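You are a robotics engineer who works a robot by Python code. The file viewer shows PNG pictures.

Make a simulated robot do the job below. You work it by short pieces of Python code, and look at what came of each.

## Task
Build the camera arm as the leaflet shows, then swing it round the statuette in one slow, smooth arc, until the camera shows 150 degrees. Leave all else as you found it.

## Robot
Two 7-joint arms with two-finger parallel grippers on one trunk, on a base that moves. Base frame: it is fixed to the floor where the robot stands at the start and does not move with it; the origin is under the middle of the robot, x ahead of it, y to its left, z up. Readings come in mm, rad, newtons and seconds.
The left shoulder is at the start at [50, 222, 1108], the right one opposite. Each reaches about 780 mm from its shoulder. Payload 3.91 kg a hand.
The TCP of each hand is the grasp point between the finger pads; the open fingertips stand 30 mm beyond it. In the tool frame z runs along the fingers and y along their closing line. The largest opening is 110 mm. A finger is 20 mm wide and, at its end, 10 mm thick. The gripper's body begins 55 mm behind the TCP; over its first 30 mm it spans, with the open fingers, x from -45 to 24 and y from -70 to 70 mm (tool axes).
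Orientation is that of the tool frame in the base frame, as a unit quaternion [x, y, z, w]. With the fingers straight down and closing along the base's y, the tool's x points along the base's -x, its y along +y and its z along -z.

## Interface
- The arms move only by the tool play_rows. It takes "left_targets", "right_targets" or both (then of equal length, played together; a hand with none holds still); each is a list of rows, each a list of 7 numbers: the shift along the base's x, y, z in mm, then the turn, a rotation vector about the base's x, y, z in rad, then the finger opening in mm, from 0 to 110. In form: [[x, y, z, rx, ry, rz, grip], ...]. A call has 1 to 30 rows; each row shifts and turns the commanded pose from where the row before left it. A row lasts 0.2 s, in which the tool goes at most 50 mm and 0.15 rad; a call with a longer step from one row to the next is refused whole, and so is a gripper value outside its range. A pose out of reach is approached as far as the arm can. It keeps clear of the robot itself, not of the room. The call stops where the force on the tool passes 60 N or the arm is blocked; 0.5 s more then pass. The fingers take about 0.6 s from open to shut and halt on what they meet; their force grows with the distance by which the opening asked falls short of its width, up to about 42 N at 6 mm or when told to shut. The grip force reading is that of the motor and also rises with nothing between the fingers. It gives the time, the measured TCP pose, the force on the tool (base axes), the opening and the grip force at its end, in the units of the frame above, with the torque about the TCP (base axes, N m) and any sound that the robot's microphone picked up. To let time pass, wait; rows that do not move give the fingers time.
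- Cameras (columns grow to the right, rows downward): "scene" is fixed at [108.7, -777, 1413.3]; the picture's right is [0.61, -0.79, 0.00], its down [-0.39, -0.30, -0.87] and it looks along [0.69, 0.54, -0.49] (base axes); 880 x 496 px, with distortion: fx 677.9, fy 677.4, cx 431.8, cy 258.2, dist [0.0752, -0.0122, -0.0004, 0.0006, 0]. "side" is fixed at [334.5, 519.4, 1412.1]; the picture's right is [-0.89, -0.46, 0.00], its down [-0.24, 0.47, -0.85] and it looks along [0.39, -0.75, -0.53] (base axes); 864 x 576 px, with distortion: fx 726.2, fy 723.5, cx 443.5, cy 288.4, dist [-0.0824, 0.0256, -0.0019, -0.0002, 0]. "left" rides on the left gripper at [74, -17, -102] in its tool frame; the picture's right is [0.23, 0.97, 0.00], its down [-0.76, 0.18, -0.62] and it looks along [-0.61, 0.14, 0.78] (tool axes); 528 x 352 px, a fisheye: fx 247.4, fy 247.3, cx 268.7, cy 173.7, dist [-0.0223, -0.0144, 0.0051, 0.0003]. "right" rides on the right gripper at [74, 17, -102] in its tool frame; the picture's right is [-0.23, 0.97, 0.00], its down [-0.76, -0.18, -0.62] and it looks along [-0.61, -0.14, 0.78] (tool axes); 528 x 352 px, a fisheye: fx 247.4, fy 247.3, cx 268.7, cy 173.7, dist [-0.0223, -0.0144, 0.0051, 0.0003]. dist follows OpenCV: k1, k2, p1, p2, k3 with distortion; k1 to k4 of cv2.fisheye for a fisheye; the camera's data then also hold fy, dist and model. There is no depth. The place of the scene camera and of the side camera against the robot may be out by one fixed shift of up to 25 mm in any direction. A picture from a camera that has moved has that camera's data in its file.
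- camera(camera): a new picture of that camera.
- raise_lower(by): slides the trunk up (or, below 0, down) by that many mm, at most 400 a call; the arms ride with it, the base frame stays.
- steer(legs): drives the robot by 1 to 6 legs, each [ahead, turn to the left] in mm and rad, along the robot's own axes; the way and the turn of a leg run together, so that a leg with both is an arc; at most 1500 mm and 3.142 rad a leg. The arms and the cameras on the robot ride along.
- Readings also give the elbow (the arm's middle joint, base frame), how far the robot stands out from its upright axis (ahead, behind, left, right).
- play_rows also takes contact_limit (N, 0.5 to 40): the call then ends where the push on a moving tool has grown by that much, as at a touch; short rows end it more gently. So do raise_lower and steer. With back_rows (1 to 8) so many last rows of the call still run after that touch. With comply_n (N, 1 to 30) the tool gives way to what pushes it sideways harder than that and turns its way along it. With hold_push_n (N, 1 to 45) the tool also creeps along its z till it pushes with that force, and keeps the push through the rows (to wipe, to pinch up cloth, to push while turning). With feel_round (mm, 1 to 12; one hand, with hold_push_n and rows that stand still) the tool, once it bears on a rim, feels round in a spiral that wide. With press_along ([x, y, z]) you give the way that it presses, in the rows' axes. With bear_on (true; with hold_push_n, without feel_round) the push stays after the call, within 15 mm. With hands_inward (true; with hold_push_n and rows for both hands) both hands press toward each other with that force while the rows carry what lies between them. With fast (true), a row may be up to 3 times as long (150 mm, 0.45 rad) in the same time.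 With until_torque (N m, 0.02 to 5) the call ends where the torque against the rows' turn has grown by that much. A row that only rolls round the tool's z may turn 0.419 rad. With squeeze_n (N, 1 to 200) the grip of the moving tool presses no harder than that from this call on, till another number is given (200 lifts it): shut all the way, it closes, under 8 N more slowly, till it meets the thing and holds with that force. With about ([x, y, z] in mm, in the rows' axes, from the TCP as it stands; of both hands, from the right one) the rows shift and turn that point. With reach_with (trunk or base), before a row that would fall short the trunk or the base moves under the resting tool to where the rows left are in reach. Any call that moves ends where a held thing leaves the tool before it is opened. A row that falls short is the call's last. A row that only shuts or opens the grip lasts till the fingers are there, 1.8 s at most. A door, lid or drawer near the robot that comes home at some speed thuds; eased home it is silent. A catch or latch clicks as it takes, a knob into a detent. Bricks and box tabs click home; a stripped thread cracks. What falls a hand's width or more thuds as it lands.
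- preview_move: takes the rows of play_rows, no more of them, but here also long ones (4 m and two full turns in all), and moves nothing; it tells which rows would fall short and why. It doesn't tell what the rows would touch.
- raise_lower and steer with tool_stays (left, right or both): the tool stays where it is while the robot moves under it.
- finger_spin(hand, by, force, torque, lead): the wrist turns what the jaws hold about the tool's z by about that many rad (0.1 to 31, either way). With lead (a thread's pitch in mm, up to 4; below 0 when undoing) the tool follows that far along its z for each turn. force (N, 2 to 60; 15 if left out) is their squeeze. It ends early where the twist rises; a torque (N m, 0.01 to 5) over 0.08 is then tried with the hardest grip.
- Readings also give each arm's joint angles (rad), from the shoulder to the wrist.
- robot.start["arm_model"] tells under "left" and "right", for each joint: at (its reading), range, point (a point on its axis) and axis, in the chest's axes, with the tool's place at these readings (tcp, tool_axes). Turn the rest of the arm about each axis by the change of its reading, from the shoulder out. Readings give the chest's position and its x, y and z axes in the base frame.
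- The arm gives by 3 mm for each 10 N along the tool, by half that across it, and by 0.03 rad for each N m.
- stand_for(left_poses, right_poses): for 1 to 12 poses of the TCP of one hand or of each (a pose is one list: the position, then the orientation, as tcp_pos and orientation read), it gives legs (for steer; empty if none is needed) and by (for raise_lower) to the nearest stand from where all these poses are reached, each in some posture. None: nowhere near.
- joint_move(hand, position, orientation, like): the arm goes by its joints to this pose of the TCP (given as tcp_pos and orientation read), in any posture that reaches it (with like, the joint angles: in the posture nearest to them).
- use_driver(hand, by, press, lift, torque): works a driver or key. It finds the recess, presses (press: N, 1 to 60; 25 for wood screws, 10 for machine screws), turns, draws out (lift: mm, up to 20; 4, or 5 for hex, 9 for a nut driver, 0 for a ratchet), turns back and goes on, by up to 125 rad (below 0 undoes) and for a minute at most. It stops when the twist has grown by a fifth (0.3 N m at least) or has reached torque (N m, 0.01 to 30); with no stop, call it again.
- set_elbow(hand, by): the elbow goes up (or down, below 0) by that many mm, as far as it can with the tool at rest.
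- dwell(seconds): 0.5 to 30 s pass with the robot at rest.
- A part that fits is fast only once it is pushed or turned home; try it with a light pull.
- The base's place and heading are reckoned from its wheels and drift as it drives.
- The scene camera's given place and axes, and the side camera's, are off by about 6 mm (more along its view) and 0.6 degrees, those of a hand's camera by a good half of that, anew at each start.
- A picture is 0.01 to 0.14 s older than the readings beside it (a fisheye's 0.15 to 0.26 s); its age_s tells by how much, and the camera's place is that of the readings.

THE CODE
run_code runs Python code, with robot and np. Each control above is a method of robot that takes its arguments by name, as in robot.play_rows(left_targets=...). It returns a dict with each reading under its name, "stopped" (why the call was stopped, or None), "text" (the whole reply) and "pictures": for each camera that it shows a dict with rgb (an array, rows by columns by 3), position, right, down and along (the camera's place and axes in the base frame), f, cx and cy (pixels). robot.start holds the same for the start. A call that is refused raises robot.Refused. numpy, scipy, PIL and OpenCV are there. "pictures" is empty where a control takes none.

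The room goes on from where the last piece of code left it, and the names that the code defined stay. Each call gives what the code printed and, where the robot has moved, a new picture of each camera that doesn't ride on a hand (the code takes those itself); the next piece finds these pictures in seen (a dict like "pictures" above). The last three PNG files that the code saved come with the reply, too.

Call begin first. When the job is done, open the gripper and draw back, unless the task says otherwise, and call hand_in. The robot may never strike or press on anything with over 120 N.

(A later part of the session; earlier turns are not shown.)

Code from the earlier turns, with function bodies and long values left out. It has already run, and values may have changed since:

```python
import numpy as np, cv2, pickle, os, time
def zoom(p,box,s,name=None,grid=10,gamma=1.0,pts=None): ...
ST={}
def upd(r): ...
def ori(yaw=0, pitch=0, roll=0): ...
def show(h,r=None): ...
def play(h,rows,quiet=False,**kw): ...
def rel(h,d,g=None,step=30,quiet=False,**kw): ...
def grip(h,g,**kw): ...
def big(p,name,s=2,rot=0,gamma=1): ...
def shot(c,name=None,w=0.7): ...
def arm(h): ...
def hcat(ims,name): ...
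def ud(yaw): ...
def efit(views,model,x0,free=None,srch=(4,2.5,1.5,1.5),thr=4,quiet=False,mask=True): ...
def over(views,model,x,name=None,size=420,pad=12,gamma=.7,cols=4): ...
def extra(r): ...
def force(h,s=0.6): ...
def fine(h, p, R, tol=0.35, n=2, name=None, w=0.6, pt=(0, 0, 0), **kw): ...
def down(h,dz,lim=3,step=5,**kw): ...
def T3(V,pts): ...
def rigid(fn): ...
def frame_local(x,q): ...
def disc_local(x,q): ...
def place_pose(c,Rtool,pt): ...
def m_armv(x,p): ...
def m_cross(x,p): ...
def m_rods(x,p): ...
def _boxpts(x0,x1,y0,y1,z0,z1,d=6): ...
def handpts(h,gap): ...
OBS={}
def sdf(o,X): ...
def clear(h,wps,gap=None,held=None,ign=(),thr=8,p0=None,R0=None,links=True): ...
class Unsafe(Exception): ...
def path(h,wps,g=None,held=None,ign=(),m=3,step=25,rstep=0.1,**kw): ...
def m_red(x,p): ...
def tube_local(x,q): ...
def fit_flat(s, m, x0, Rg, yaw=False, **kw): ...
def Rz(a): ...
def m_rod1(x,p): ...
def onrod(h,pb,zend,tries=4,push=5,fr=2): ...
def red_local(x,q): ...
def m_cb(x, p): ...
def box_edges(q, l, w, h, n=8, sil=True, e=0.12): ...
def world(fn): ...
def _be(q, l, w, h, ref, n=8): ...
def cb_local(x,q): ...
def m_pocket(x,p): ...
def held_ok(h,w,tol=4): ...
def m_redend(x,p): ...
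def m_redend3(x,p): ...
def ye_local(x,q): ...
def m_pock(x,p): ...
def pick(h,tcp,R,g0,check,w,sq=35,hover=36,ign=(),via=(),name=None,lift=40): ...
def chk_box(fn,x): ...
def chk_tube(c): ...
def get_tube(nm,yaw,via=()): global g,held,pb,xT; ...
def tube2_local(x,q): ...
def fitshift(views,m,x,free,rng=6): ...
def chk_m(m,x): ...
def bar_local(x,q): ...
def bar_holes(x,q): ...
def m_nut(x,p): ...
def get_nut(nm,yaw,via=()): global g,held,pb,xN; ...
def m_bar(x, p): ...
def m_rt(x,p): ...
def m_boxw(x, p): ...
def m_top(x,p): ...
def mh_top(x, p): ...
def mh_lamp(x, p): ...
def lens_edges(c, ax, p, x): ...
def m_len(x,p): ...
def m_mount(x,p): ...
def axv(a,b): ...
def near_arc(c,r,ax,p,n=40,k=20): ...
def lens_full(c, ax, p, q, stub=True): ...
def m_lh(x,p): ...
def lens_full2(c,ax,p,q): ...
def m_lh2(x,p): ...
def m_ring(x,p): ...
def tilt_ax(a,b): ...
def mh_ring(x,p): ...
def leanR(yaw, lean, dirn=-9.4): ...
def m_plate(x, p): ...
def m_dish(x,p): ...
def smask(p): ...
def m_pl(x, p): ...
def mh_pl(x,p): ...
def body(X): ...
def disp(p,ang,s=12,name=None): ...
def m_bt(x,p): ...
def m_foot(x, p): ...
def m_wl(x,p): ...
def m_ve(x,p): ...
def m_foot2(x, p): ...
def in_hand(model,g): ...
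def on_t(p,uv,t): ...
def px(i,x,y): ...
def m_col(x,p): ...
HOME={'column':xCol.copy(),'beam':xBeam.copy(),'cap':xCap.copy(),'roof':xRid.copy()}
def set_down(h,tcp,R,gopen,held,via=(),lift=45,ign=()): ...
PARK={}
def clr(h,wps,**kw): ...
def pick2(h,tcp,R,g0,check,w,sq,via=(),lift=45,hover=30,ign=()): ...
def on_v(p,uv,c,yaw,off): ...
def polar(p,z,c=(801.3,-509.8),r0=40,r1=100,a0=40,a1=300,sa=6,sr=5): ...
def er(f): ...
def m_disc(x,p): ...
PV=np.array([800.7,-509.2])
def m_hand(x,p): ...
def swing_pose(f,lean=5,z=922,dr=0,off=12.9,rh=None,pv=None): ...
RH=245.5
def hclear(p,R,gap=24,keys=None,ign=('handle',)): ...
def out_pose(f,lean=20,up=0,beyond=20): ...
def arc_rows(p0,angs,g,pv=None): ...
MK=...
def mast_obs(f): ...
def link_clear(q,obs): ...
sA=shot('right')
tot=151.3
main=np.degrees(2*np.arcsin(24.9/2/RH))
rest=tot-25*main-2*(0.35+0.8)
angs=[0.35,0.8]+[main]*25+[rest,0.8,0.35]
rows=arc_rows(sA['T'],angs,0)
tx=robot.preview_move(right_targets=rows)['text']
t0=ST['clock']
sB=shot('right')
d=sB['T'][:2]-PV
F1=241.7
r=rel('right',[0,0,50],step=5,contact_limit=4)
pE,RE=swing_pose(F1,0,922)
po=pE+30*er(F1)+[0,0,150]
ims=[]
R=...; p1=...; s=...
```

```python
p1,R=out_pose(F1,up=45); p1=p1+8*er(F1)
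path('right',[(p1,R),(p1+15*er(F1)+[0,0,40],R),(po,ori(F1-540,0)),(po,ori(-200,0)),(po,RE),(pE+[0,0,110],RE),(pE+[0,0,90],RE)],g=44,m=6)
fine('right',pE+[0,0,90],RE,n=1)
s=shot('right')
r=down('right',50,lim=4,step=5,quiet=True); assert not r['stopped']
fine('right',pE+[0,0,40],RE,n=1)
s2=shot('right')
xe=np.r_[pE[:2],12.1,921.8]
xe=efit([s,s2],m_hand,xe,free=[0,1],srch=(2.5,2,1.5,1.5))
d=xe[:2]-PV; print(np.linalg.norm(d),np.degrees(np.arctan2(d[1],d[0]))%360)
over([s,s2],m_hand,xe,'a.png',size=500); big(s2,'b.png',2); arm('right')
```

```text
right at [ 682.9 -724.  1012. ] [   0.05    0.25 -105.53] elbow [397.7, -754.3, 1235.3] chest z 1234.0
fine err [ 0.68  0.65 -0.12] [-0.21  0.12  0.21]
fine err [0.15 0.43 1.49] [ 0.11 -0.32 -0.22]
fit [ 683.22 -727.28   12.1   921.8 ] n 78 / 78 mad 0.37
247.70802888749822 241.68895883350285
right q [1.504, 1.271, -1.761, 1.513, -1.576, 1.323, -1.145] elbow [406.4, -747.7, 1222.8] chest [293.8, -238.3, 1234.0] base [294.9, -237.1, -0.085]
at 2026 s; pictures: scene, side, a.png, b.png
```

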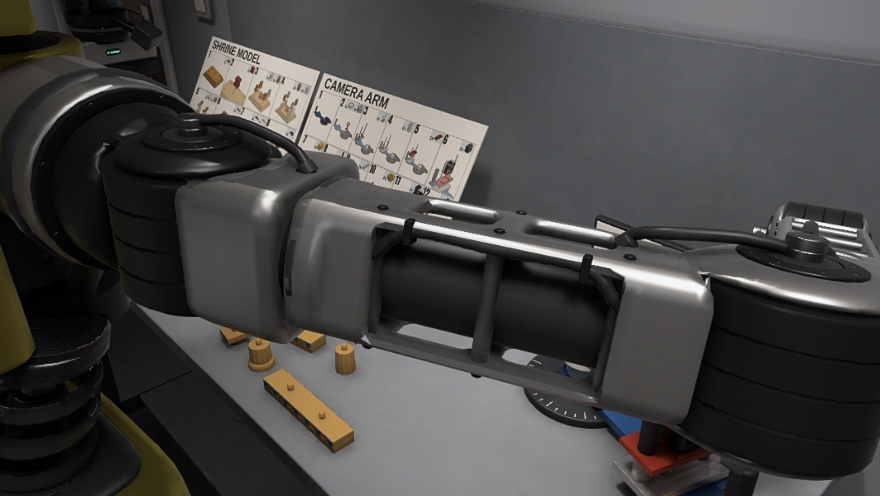

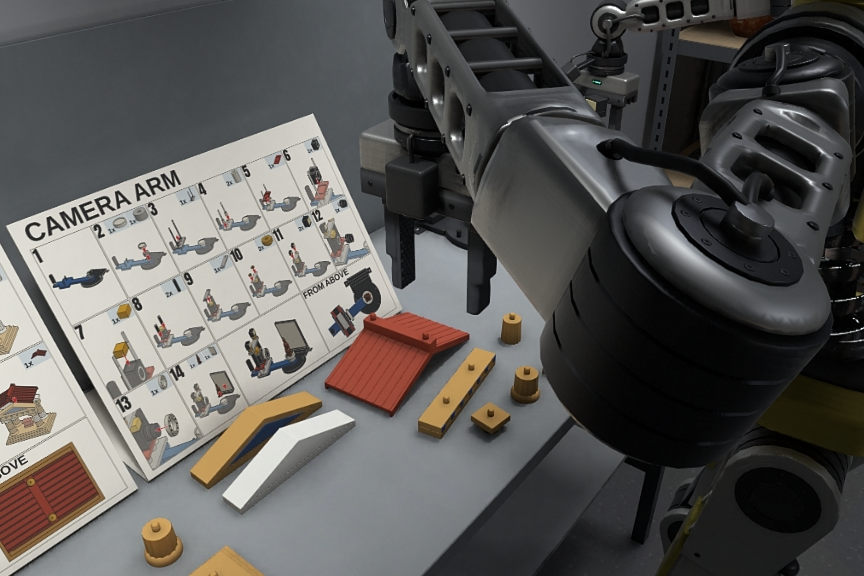

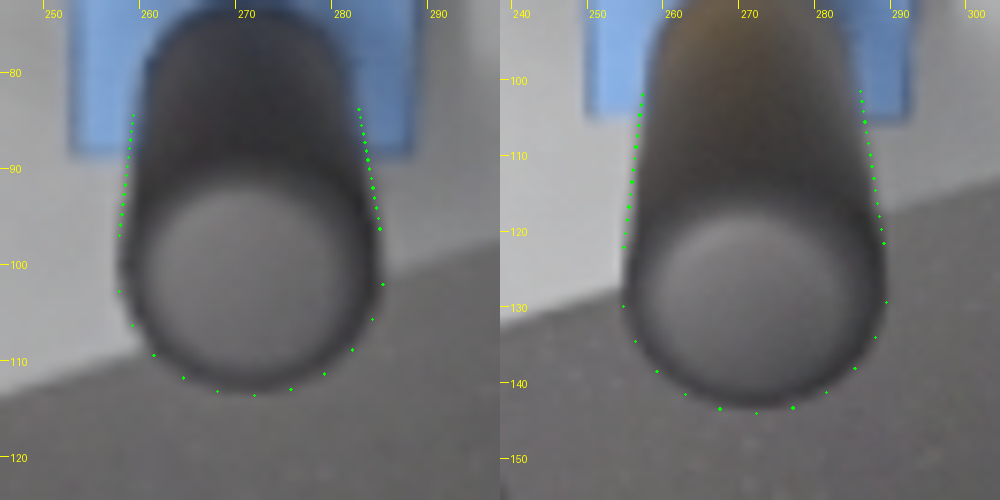

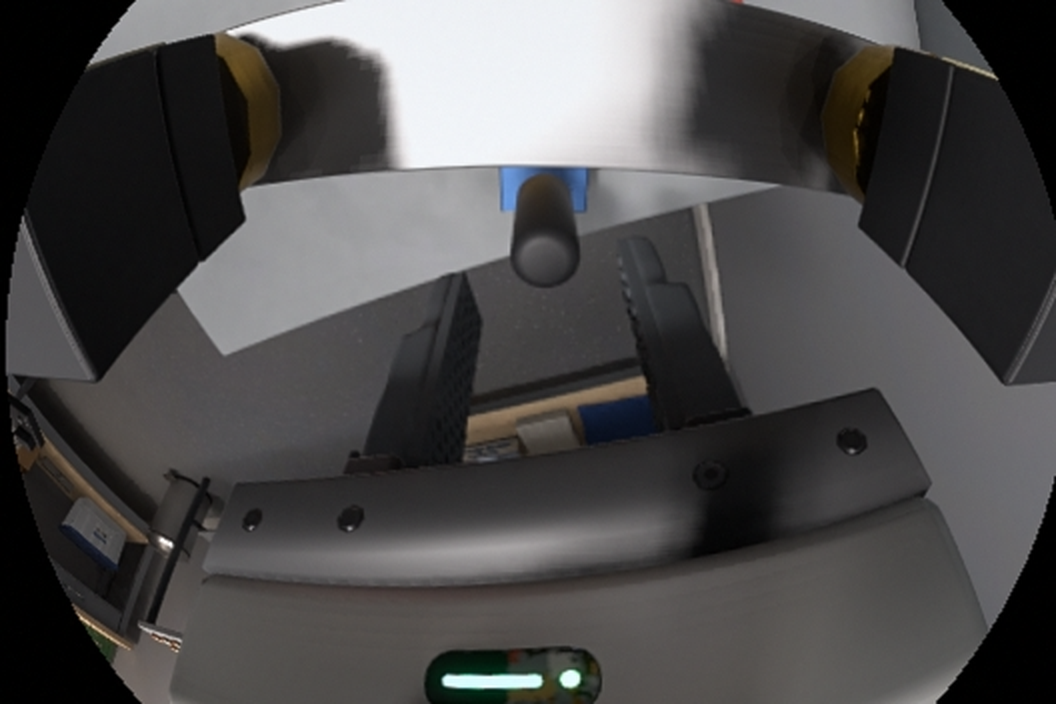

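```python
s=shot('right')
r=down('right',s['T'][2]-924,lim=4,step=4,quiet=True); assert not r['stopped']
grip('right',0,squeeze_n=10)
print(force('right'))
sA=shot('right'); d=sA['T'][:2]-PV; fa=np.degrees(np.arctan2(d[1],d[0]))%360; print(sA['T'],fa)
assert 22<ST['right_finger_gap']<25
def swing(tot,s):
    sg=np.sign(tot); tot=abs(tot); rr=np.linalg.norm(s['T'][:2]-PV)
    main=np.degrees(2*np.arcsin(24.9/2/rr))
    rest=tot-25*main-2*(0.35+0.8)
    if rest>main: 
        angs=[0.35,0.8]+[main]*26+[0.8+(rest-main),0.35]
    else: angs=[0.35,0.8]+[main]*25+[rest,0.8,0.35]
    rows=arc_rows(s['T'],[sg*a for a in angs],0)
    print(len(rows),round(sum(angs),2),np.round(np.linalg.norm(np.array(rows)[[0,1,2,-3,-2,-1],:3],axis=1),2))
    tx=robot.preview_move(right_targets=rows)['text']
    assert 'every row is in reach' in tx and len(rows)==30, tx
    t0=ST['clock']; r=play('right',rows,contact_limit=40)
    print('time',ST['clock']-t0,'stopped',r['stopped'],[l for l in r['text'].split('\n') if 'heard' in l])
    print(force('right'))
    sB=shot('right'); d=sB['T'][:2]-PV; f=np.degrees(np.arctan2(d[1],d[0]))%360; print(sB['T'],np.linalg.norm(d),f)
    return sB,f
sB,fb=swing(90.65-fa,sA)
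arm('right')
```

```text
right p [ 684.4 -724.7  924.8] rpy [  -0.21   -0.27 -105.11] F [0.1, -0.1, 0.6] T [0.03, 0.02, 0.02] gap 23.4 gf 12.1 t 2031.1 
(array([ 1.1, -0.1, -0.1]), array([ 0.02,  0.02, -0.05]))
[ 683.71 -724.66  924.68] 241.49970877105875
30 150.85 [ 1.5   3.42 24.9  12.89  3.42  1.5 ]
right p [ 798.3 -266.5  925. ] rpy [ -0.11  -0.23 104.06] F [-0.8, -2.0, 1.6] T [-0.06, 0.03, -0.14] gap 23.5 gf 11.8 t 2059.0 
time 26.59999999999991 stopped None []
(array([-1.2, -1.3,  1.9]), array([-0.04,  0.06, -0.12]))
[ 797.93 -265.66  924.69] 243.5524632109219 90.65079107932684
right q [1.286, 0.047, -1.524, 1.045, -1.831, 1.456, 2.25] elbow [607.1, -480.8, 1151.9] chest [292.2, -237.9, 1235.1] base [294.9, -237.1, -0.085]
at 2060 s; pictures: scene, side
```

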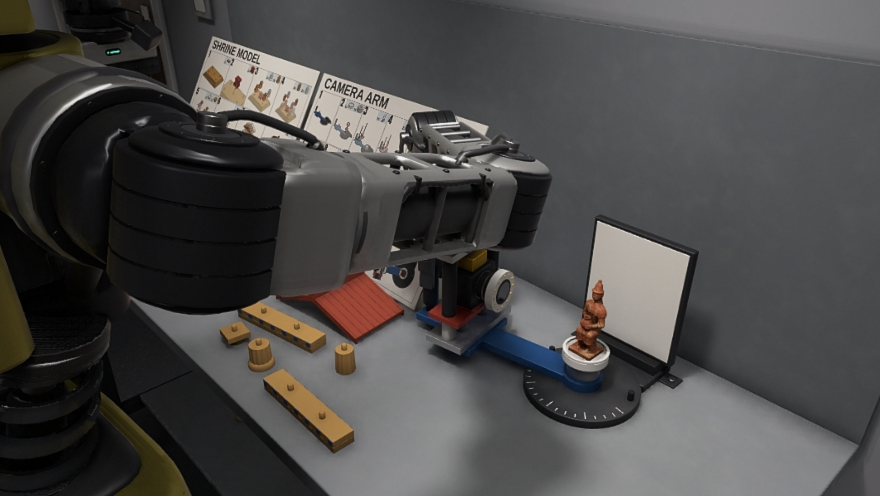

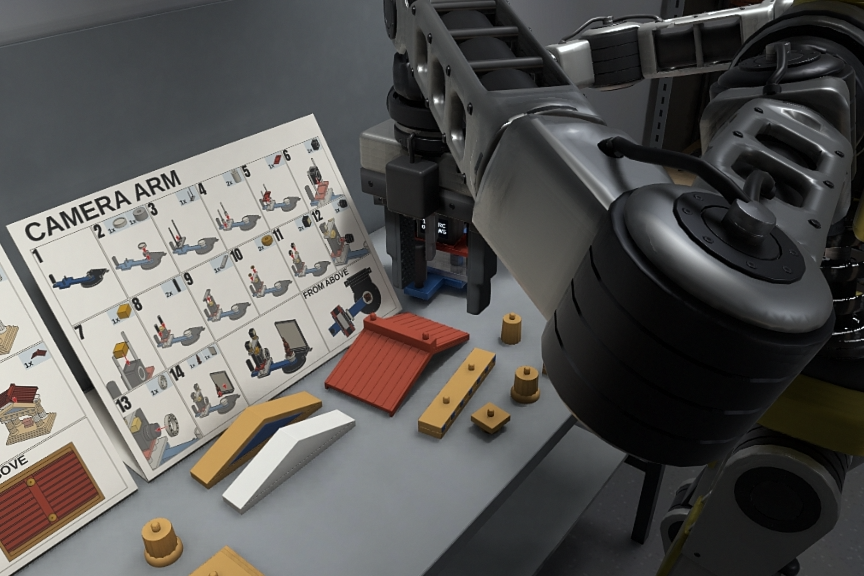

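```python
F0b=90.65
OBS.update(mast_obs(F0b))
grip('right',44,squeeze_n=200)
r=rel('right',[0,0,50],step=5,contact_limit=4); assert not r['stopped']
pS,RS=swing_pose(F0b,0,922)
fine('right',pS+[0,0,90],RS,n=2)
s=shot('right'); sd=shot('side')
z1=zoom(sd,(405,205,465,250),12,grid=100)
z1.save('c.png') if hasattr(z1,'save') else None
r=down('right',50,lim=4,step=5,quiet=True); assert not r['stopped']
fine('right',pS+[0,0,40],RS,n=1)
s2=shot('right')
xe=efit([s,s2],m_hand,np.r_[pS[:2],12.1,921.8],free=[0,1],srch=(2.5,2,1.5,1.5))
d=xe[:2]-PV; print(np.linalg.norm(d),np.degrees(np.arctan2(d[1],d[0]))%360)
over([s,s2],m_hand,xe,'a.png',size=500); arm('right')
```

```text
right p [ 798.3 -264.3  923.3] rpy [ -0.11  -0.23 104.06] F [-0.7, -0.9, -0.2] T [-0.03, 0.02, -0.01] gap 44.3 gf 0.0 t 2060.8 
right p [ 797.7 -264.5  974.4] rpy [ -0.11  -0.23 104.06] F [-0.3, 0.3, 0.0] T [-0.02, 0.04, 0.04] gap 44.3 gf 0.0 t 2063.3 
fine err [ 0.78 -0.06  0.12] [ 0.08  0.23 -0.01]
fine err [ 0.2  -0.41 -0.66] [-0.27 -0.07  0.05]
fit [ 797.35 -262.51   12.1   921.8 ] n 72 / 78 mad 0.38
246.71225677966535 90.77782224794348
right q [1.347, 0.059, -1.492, 1.094, -1.794, 1.522, 2.283] elbow [615.0, -484.7, 1171.0] chest [292.5, -237.8, 1235.0] base [294.9, -237.1, -0.085]
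at 2073 s; pictures: scene, side, c.png, a.png
```

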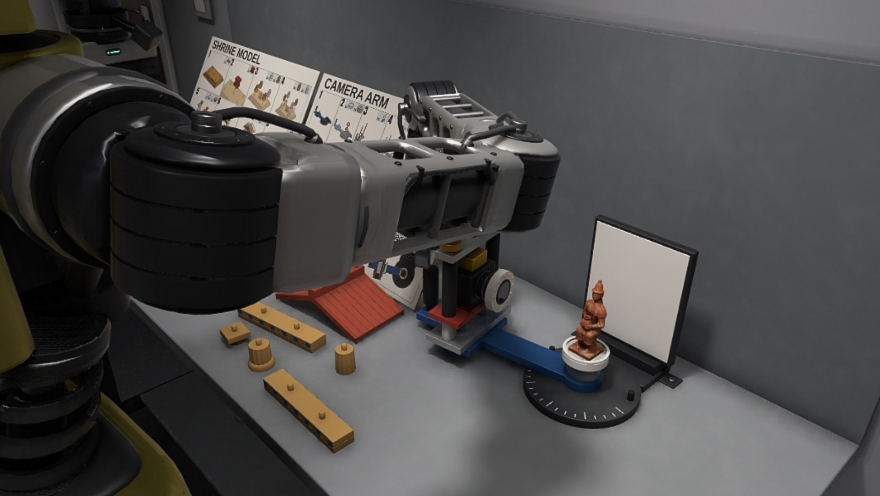

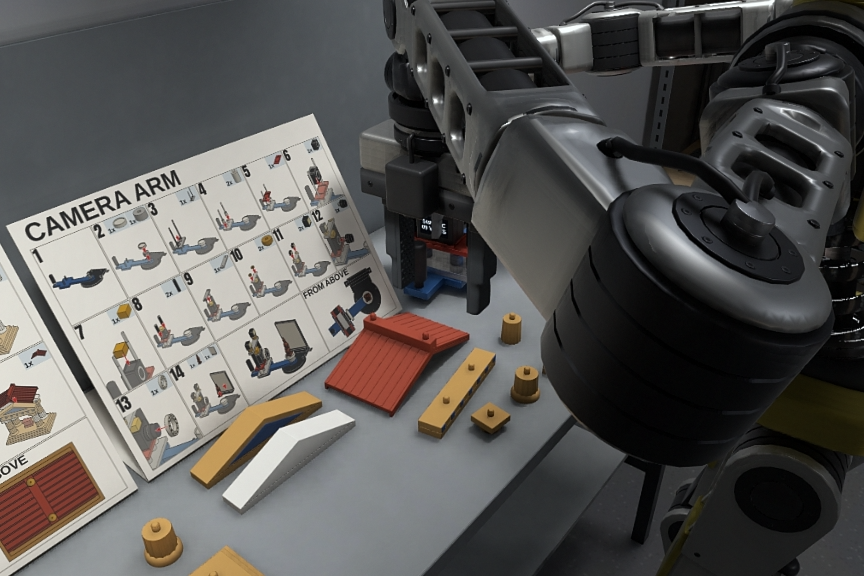

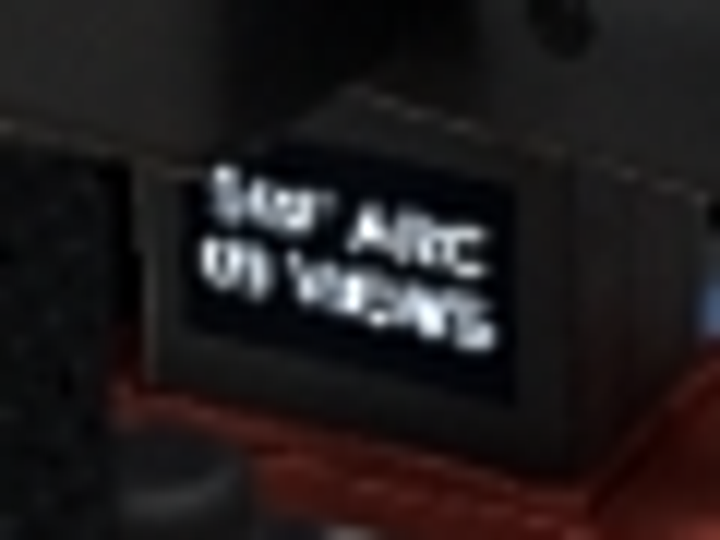

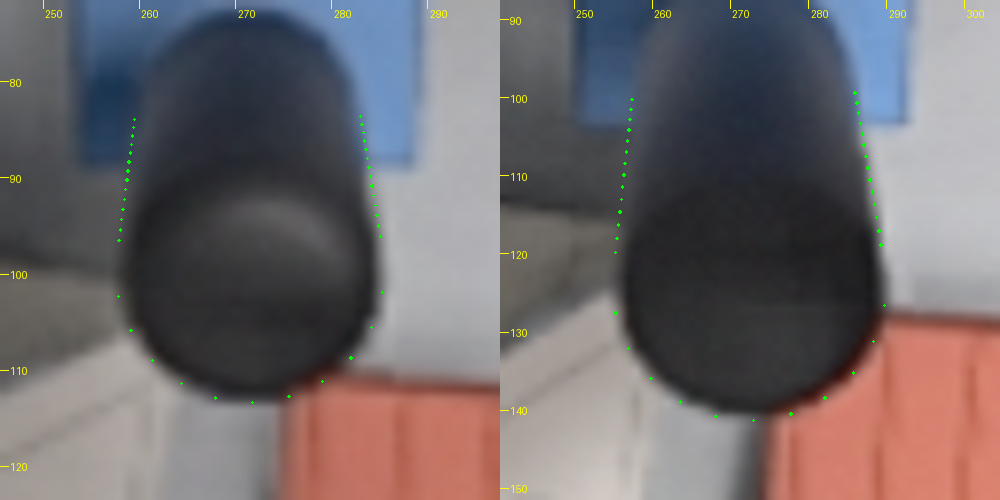

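```python
s=shot('right')
r=down('right',s['T'][2]-924,lim=4,step=4,quiet=True); assert not r['stopped']
grip('right',0,squeeze_n=10)
print(force('right'))
sA=shot('right'); d=sA['T'][:2]-PV; fa=np.degrees(np.arctan2(d[1],d[0]))%360; print(sA['T'],fa)
assert 22<ST['right_finger_gap']<25
def swing(tot,s):
    sg=np.sign(tot); tot=abs(tot); rr=np.linalg.norm(s['T'][:2]-PV)
    main=np.degrees(2*np.arcsin(24.9/2/rr))
    ends=tot-26*main
    angs=[ends*0.15,ends*0.35]+[main]*26+[ends*0.35,ends*0.15]
    assert 1.5<ends<3.6, ends
    rows=arc_rows(s['T'],[sg*a for a in angs],0)
    print(len(rows),round(sum(angs),2),np.round(np.linalg.norm(np.array(rows)[[0,1,2,-3,-2,-1],:3],axis=1),2))
    tx=robot.preview_move(right_targets=rows)['text']
    assert 'every row is in reach' in tx and len(rows)==30, tx
    t0=ST['clock']; r=play('right',rows,contact_limit=40)
    print('time',ST['clock']-t0,'stopped',r['stopped'],[l for l in r['text'].split('\n') if 'heard' in l])
    print(force('right'))
    sB=shot('right'); d=sB['T'][:2]-PV; f=np.degrees(np.arctan2(d[1],d[0]))%360; print(sB['T'],np.linalg.norm(d),f)
    return sB,f
sB,fb=swing(154.0,sA)
arm('right')
```

```text
right p [ 798.  -263.   923.6] rpy [  0.05  -0.25 103.65] F [-0.8, 0.9, -0.5] T [-0.05, -0.03, -0.03] gap 23.5 gf 12.4 t 2078.0 
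(array([ 0.3, -0.3,  0.4]), array([-0.02,  0.02,  0.01]))
[ 797.74 -262.72  923.83] 90.68839119048324
30 154.0 [ 2.23  5.2  24.9  24.9   5.2   2.23]
right p [ 695.2 -730.9  924.1] rpy [   0.04   -0.32 -102.59] F [-0.5, -1.9, 0.3] T [0.0, 0.08, -0.06] gap 23.5 gf 11.9 t 2106.4 
time 27.09999999999991 stopped None []
(array([-0.1, -0.3, -1.6]), array([0.05, 0.02, 0.02]))
[ 695.53 -731.26  923.74] 245.70399276785403 244.6582770808532
right q [1.428, 1.201, -1.789, 1.405, -1.569, 1.218, -1.223] elbow [424.3, -742.3, 1213.5] chest [293.5, -238.0, 1235.9] base [294.9, -237.1, -0.085]
at 2108 s; pictures: scene, side
```

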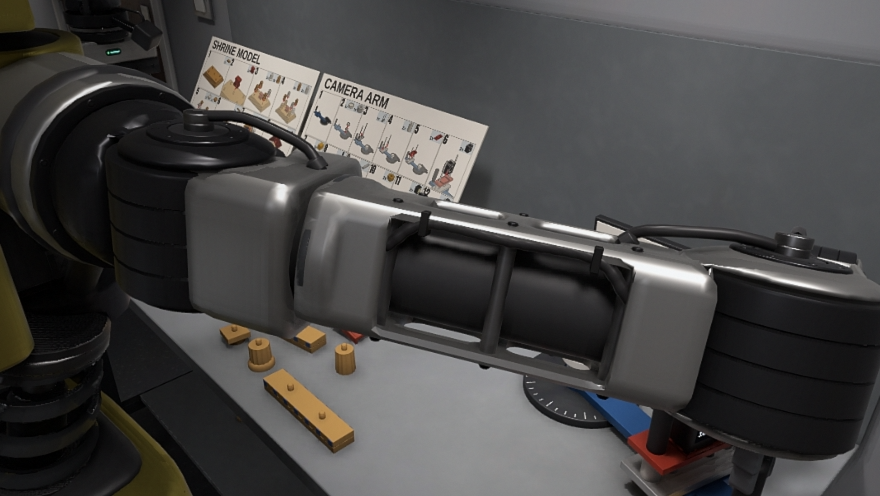

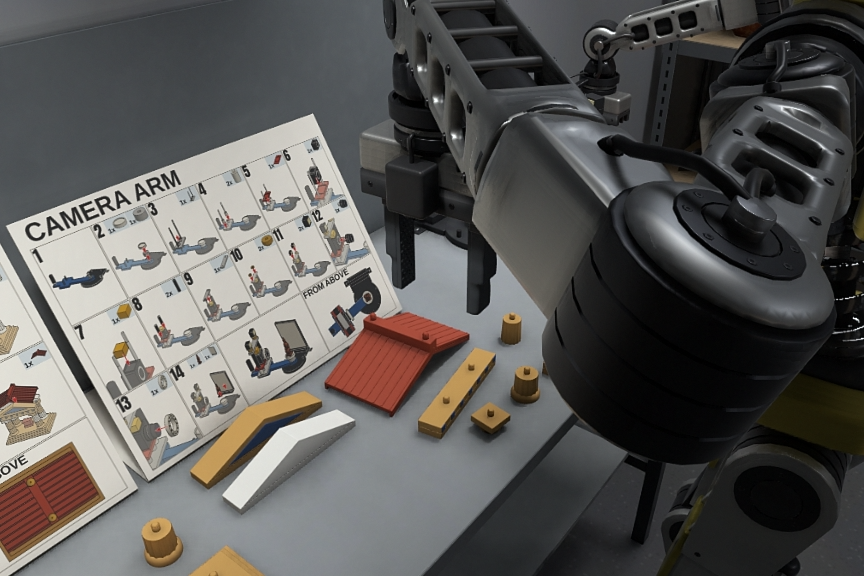

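```python
F1=244.7
OBS.update(mast_obs(F1))
grip('right',44,squeeze_n=200)
r=rel('right',[0,0,50],step=5,contact_limit=4); 
assert not r['stopped']
pE,RE=swing_pose(F1,0,922)
po=pE+30*er(F1)+[0,0,150]
path('right',[(pE+[0,0,110],RE),(po,RE),(po,ori(-200,0)),(po,ori(F1-540,0))],g=60,m=6)
p1,R=out_pose(F1,up=45); p1=p1+8*er(F1)
path('right',[(p1+15*er(F1)+[0,0,40],R),(p1,R)],g=70,m=6)
ims=[]; VE=[]
for up,lean,dr in ((30,25,0),(24,32,0)):
    p1,R=out_pose(F1,lean=lean,up=up); p1=p1+dr*er(F1)
    path('right',[(p1,R)],g=70,m=6)
    s=shot('right'); ims.append(disp(s,F1,8)); VE.append(s)
hcat(ims,'a.png'); big(s,'b.png',2)
```

```text
right p [ 695.1 -730.8  924.1] rpy [   0.04   -0.32 -102.59] F [0.1, 0.3, -0.2] T [0.0, -0.01, 0.03] gap 44.4 gf 0.1 t 2108.3 
right p [ 694.7 -731.   973.3] rpy [   0.04   -0.32 -102.59] F [-0.4, 0.3, 0.2] T [-0.01, -0.04, 0.01] gap 44.4 gf 0.1 t 2111.5 
right at [ 683.6 -760.6 1071.1] [-0.04  0.16 64.68] elbow [396.3, -755.1, 1249.9] chest z 1236.8
right at [ 690.4 -743.4  967.6] [  0.11 -19.99  64.94] elbow [389.0, -753.0, 1219.4] chest z 1236.8
right at [ 692.1 -738.2  951.4] [  0.02 -25.03  64.64] elbow [386.9, -753.7, 1215.1] chest z 1236.8
right at [ 689.9 -740.   943. ] [  0.2  -31.74  64.81] elbow [392.5, -752.4, 1209.9] chest z 1236.8
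at 2126 s; pictures: scene, side, a.png, b.png
```

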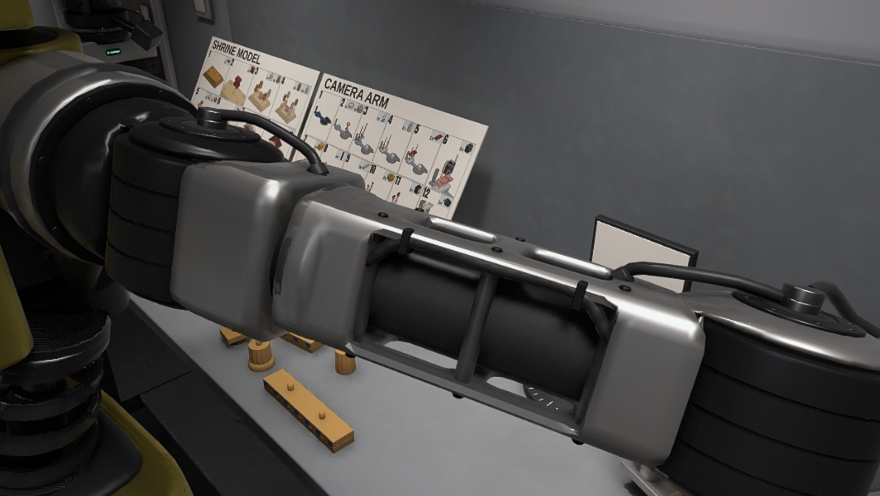

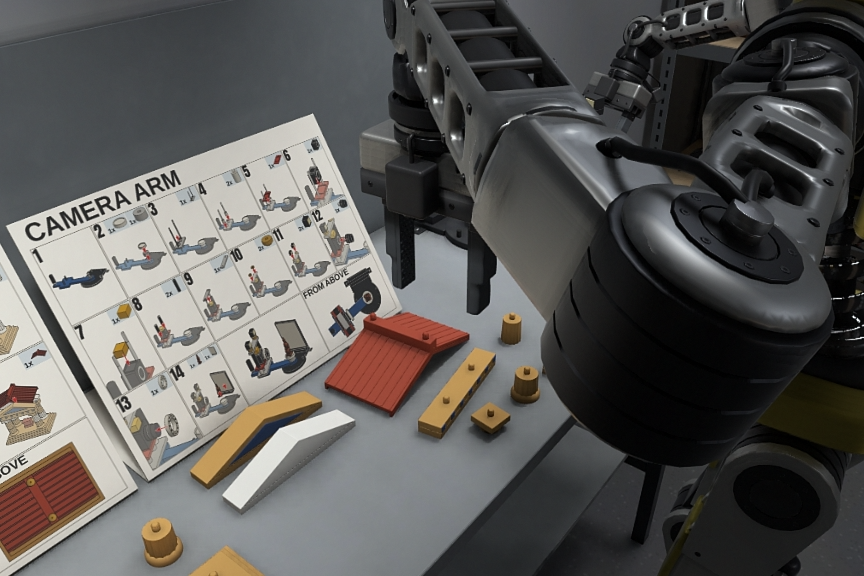

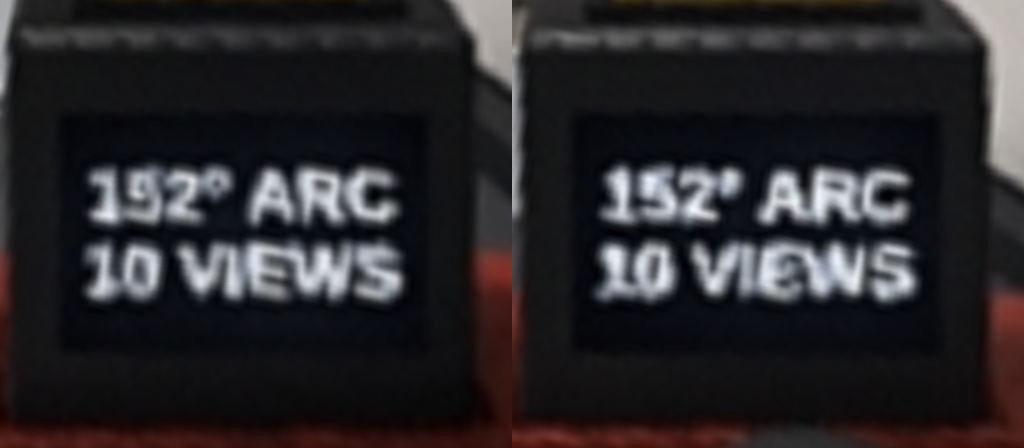

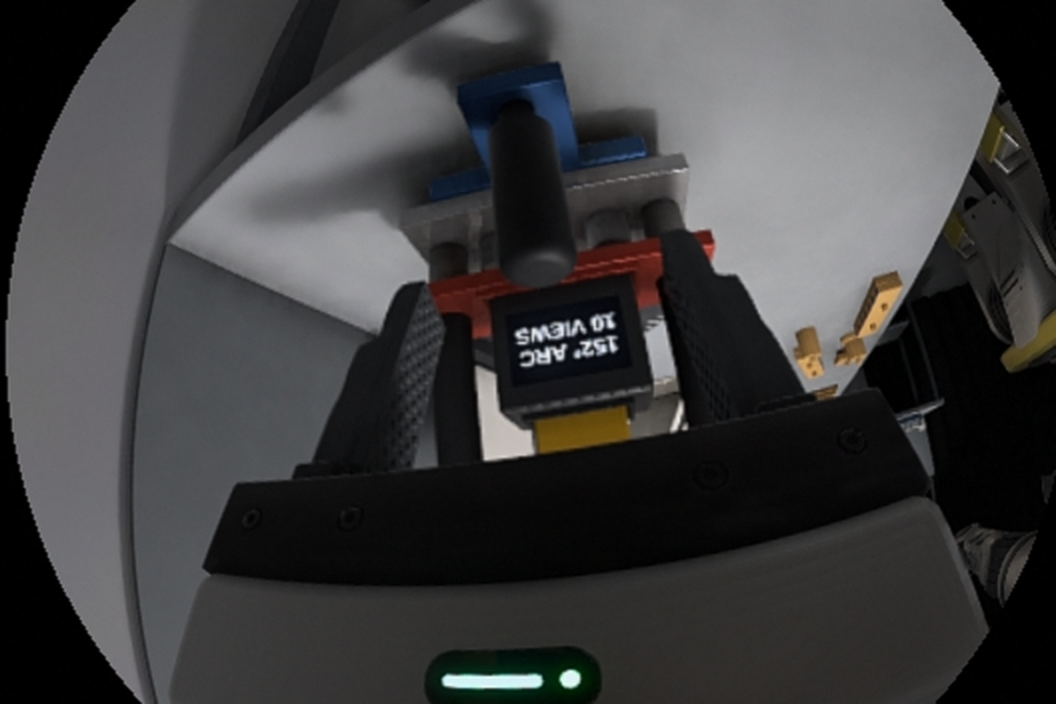

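```python
p1,R=out_pose(F1,up=45); p1=p1+8*er(F1)
path('right',[(p1,R),(p1+15*er(F1)+[0,0,40],R),(po,ori(F1-540,0)),(po+[0,0,25],ori(-200,0)),((620,-680,1095),ori(-110,0)),((600,-480,1080),ori(-40,0))],g=48,m=6)
arm('right')
print(HOME); print(PARK)
for n in ('heldC','heldR','heldB'):
    v=globals()[n]; print(n,np.shape(v),np.round(np.min(v,0),1),np.round(np.max(v,0),1))
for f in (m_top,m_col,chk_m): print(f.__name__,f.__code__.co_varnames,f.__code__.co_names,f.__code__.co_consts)
```

```text
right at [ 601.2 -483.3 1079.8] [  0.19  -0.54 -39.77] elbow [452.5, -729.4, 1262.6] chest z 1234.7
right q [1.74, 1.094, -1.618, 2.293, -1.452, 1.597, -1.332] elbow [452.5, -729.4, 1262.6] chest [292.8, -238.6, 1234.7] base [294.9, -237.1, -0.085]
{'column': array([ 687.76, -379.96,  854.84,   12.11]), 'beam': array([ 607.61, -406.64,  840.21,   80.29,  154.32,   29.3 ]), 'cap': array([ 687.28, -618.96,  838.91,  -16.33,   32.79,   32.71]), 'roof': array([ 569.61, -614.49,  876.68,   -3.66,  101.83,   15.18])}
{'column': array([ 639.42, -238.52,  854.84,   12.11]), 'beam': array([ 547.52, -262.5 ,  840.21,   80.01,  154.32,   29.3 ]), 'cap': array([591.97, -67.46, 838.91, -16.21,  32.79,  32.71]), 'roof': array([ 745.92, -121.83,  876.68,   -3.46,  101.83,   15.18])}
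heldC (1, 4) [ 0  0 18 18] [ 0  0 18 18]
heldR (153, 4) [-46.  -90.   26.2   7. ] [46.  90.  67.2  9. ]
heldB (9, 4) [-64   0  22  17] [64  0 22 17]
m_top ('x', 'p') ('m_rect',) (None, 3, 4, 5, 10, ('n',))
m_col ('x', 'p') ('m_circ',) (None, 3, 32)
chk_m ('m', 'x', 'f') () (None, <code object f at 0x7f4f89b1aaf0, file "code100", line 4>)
at 2138 s; pictures: scene, side
```

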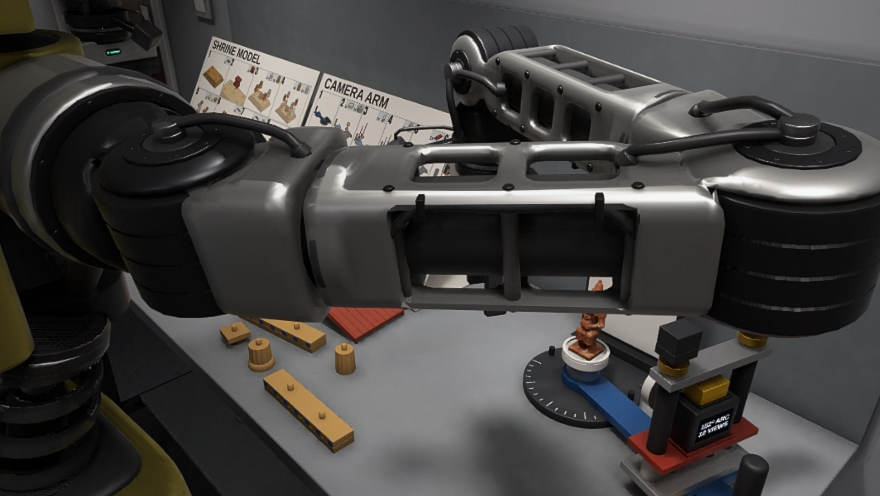

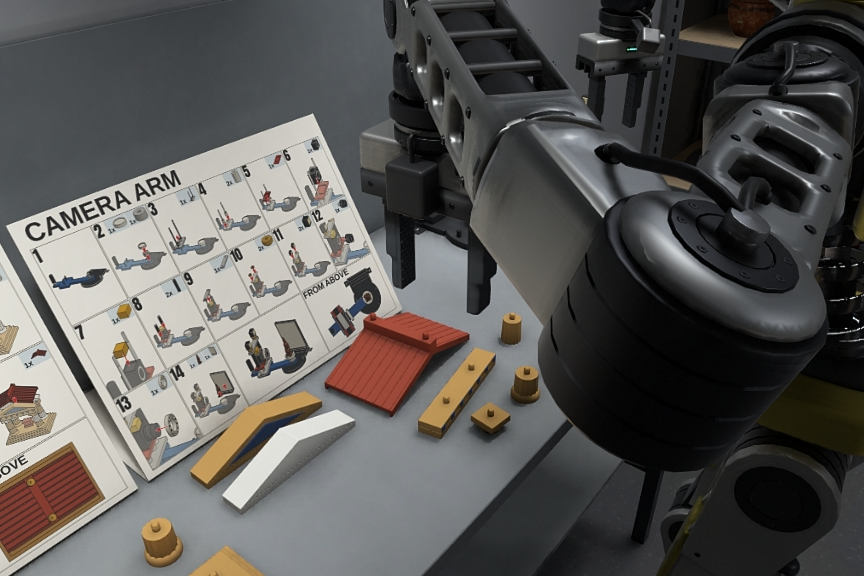

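```python
hc=HOME['cap']; u,v=ud(-16.3)
capX=np.array([[a,b,c] for a in (-16.4,0,16.4) for b in (-16.4,0,16.4) for c in (10,18.4)]+[[0,0,25]])
def cap_pose(c,lean,z=834):
    R=ori(-16.3,lean); return np.r_[c[:2],z]-R.apply([0,0,24]),R
MO={k:OBS[k] for k in MK+['handle','statue','dish']}
MO['disc']=('cyl',800.7,-509.2,75,832)
cm=PV+175*er(F1)[:2]; MO['cross']=('box',cm[0],cm[1],F1-90,98,66,846)
OBS['disc']=MO['disc']; OBS['cross']=MO['cross']
Hh=handpts('right',44); HP=np.vstack(list(Hh.values()))
res=[]
for lean in (20,28,35):
  for dx in np.arange(-36,10,2.):
    for dy in np.arange(-4,40,2.):
        D=np.hypot(dx,dy)
        if D>36 or D<18: continue
        c=hc[:2]+[dx,dy]; p,R=cap_pose(c,lean)
        Xc=np.array([np.r_[c,820.5]+a*u+b*v+[0,0,cc] for a,b,cc in capX]); X=R.apply(HP[:,:3])+p
        dh=min((sdf(o,X)-HP[:,3]).min() for o in MO.values()); dc=min(min(sdf(o,Xc+[0,0,h]).min() for h in (0,8,16)) for o in MO.values())
        if dh>9 and dc>3: res.append((round(D,1),lean,dx,dy,round(dh,1),round(dc,1)))
for lean in (20,28,35): print(sorted([r for r in res if r[1]==lean])[:4])
path('left',[((540,250,1120),ori(85,0))],m=6)
```

```text
[]
[]
[]
left at [ 541.7  251.4 1118.6] [ 0.08  0.08 84.89] elbow [255.5, 255.6, 1276.2] chest z 1235.1
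at 2140 s; pictures: scene, side
```

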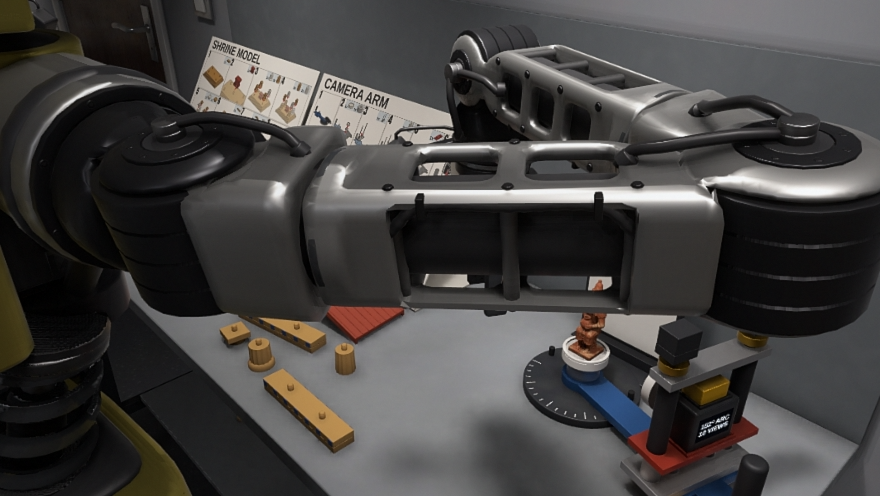

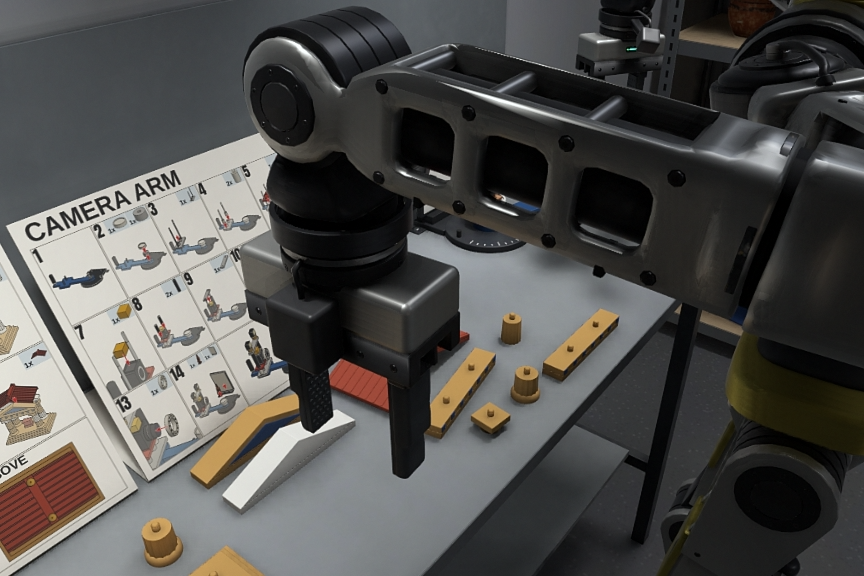

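```python
def withbot(o,b): return tuple(o[:7])+(b,)
for k,b in (('frame',845.5),('red',885),('bar',981),('lampN',1006),('lampF',1006),('cross',835.5),('arm',835.5),('cam_m',894),('batt',940)):
    OBS[k]=withbot(OBS[k],b)
for k in ('nutN','nutF'):
    o=OBS[k]
    if o[0]=='cyl': OBS[k]=('box',o[1],o[2],F1-90,28,28,1007,991)
for k in ('spN','spF','tubeN','tubeF'):
    o=OBS[k]
    if o[0]=='cyl': OBS[k]=('box',o[1],o[2],F1-90,20,20,o[4],856)
for k in ('rodN','rodF'):
    o=OBS[k]
    if o[0]=='cyl': OBS[k]=('box',o[1],o[2],F1-90,8,8,o[4],846)
MO={k:OBS[k] for k in MK+['handle','statue','dish','disc','cross']}
print(MO['frame'],MO['red'])
Hh=handpts('right',41); HP=np.vstack(list(Hh.values()))
res=[]
for lean in (20,28,35):
  for dx in np.arange(-40,10,2.):
    for dy in np.arange(-4,40,2.):
        D=np.hypot(dx,dy)
        if D>40 or D<18: continue
        c=hc[:2]+[dx,dy]; p,R=cap_pose(c,lean); zt=R.apply([0,0,1])
        Xc=np.array([np.r_[c,820.5]+a*u+b*v+[0,0,cc] for a,b,cc in capX]); X=R.apply(HP[:,:3])+p
        dh=min(((sdf(o,X)-HP[:,3]).min(),k) for k,o in MO.items()); dc=min(min(sdf(o,Xc-h*zt).min() for h in (0,4,8,12,16,24)) for o in MO.values())
        if dh[0]>7 and dc>3.5: res.append((round(D,1),lean,dx,dy,round(dh[0],1),dh[1],round(dc,1)))
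for lean in (20,28,35): print(sorted([r for r in res if r[1]==lean])[:4])
```

```text
('box', 725.1337325773244, -668.7145110258143, 154.1, 132, 58, 856.5, 845.5) ('box', 724.6543273377624, -667.8703128166949, 154.1, 132, 50, 897, 885)
[(np.float64(33.1), 20, np.float64(-30.0), np.float64(14.0), np.float64(7.2), 'tubeF', np.float64(6.0)), (np.float64(33.3), 20, np.float64(-28.0), np.float64(18.0), np.float64(7.1), 'tubeF', np.float64(6.0)), (np.float64(33.5), 20, np.float64(-32.0), np.float64(10.0), np.float64(7.3), 'tubeF', np.float64(6.1)), (np.float64(34.0), 20, np.float64(-30.0), np.float64(16.0), np.float64(8.1), 'tubeF', np.float64(6.8))]
[(np.float64(29.5), 28, np.float64(-26.0), np.float64(14.0), np.float64(8.1), 'frame', np.float64(3.8)), (np.float64(29.7), 28, np.float64(-28.0), np.float64(10.0), np.float64(8.1), 'frame', np.float64(3.8)), (np.float64(30.0), 28, np.float64(-24.0), np.float64(18.0), np.float64(8.0), 'frame', np.float64(3.8)), (np.float64(30.5), 28, np.float64(-28.0), np.float64(12.0), np.float64(8.9), 'frame', np.float64(4.4))]
[(np.float64(28.6), 35, np.float64(-26.0), np.float64(12.0), np.float64(7.5), 'frame', np.float64(3.8)), (np.float64(28.8), 35, np.float64(-24.0), np.float64(16.0), np.float64(7.4), 'frame', np.float64(3.7)), (np.float64(29.1), 35, np.float64(-28.0), np.float64(8.0), np.float64(7.5), 'frame', np.float64(3.8)), (np.float64(29.5), 35, np.float64(-26.0), np.float64(14.0), np.float64(8.2), 'frame', np.float64(4.2))]
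at 2140 s; pictures: none, as the robot has not moved
```

```python
xc=PARK['cap'].copy()
pc,Rc=cap_pose(xc,28)
path('right',[((600,-300,1020),ori(-25,10)),(pc+[-10,0,90],ori(-16.3,15))],g=46,m=6)
VC=[shot('right')]
path('right',[(pc+[0,0,35],Rc)],g=46,m=6)
VC.append(shot('right'))
xc2=efit(VC,m_top,xc,free=[0,1,3]); print(xc2-xc)
over(VC,m_top,xc2,'a.png',size=500); big(VC[1],'b.png',2)
```

```text
Traceback (most recent call last):
  File "code245", line 3, in <module>
    path('right',[((600,-300,1020),ori(-25,10)),(pc+[-10,0,90],ori(-16.3,15))],g=46,m=6)
    ~~~~^^^^^^^^^^^^^^^^^^^^^^^^^^^^^^^^^^^^^^^^^^^^^^^^^^^^^^^^^^^^^^^^^^^^^^^^^^^^^^^^
Unsafe: right hand would fall short: row 2 (row 2: joint 2 at its end (1 is at the shoulder); short by 19.0 mm and 0.017 rad; no clear posture reaches the last pose from here; it does with the tool turned by [0.07, 0.244, 0.0] rad about the base axes; with reach_with the robot looks for a place from which the rows are in reach)
at 2140 s; pictures: scene, side
```

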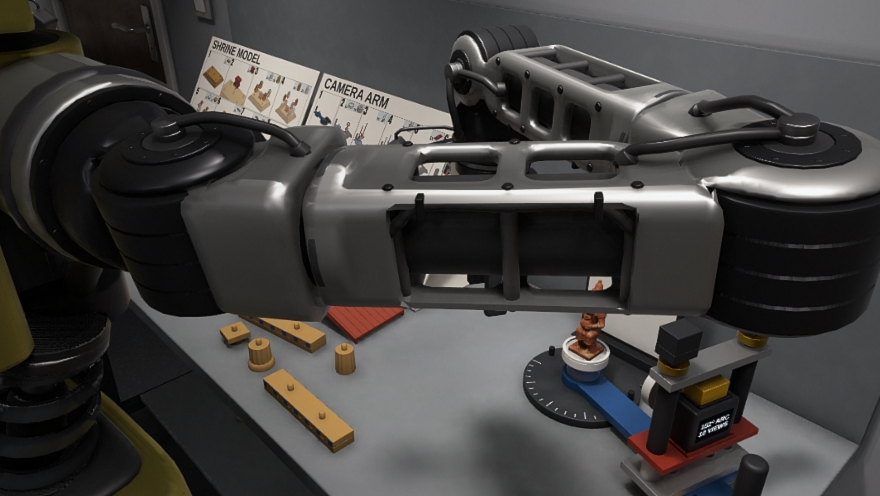

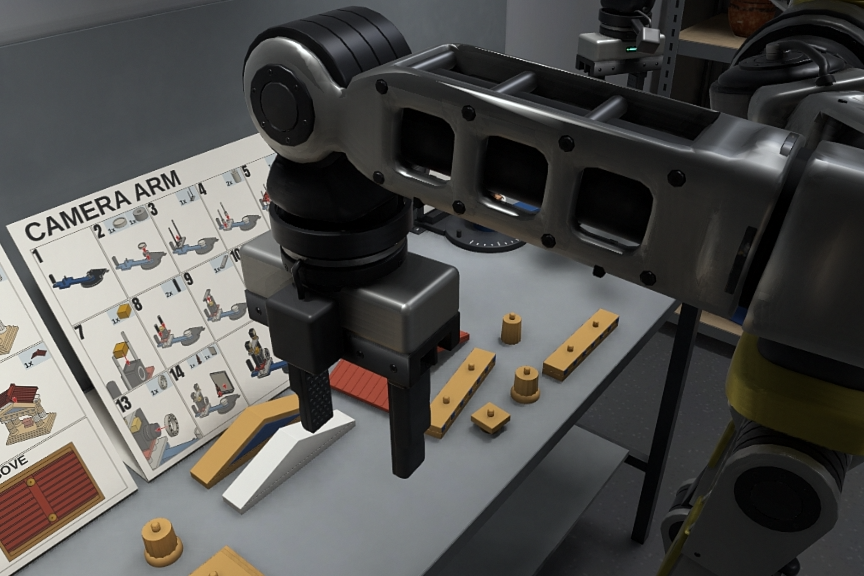

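```python
r=robot.steer(legs=[[0,0.075]]); upd(r); extra(r)
r=robot.raise_lower(by=-25); upd(r); extra(r)
arm('right'); show('right')
Rc=ori(-16.3,0); pc=np.r_[xc[:2],855.]
path('right',[((620,-300,1020),ori(-25,0)),(pc+[15,-10,90],ori(-25,0))],g=46,m=6)
VC=[shot('right')]
path('right',[(pc+[0,0,35],Rc)],g=46,m=6)
VC.append(shot('right'))
xc2=efit(VC,m_top,xc,free=[0,1,3]); print(xc2-xc)
over(VC,m_top,xc2,'a.png',size=500); big(VC[1],'b.png',2)
```

```text
right q [1.737, 1.094, -1.616, 2.293, -1.456, 1.597, -1.33] elbow [489.5, -717.9, 1235.1] chest [292.7, -239.1, 1209.8] base [295.6, -236.7, -0.01]
right p [ 616.8 -458.6 1055.4] rpy [  0.14  -0.44 -35.53] F [-0.6, -0.2, -0.8] T [-0.03, -0.02, -0.02] gap 48.6 gf 0.0 t 2142.0 
right at [609.2 -75.8 944.9] [ -0.14   0.09 -25.07] elbow [619.6, -359.9, 1178.1] chest z 1211.9
right at [592.1 -68.2 888.6] [ -0.42  -0.29 -16.44] elbow [609.6, -346.9, 1147.6] chest z 1211.9
fit [592.26 -67.38 838.91 -16.15  32.79  32.71] n 80 / 80 mad 0.30
[0.29 0.08 0.   0.06 0.   0.  ]
at 2149 s; pictures: scene, side, a.png, b.png
```

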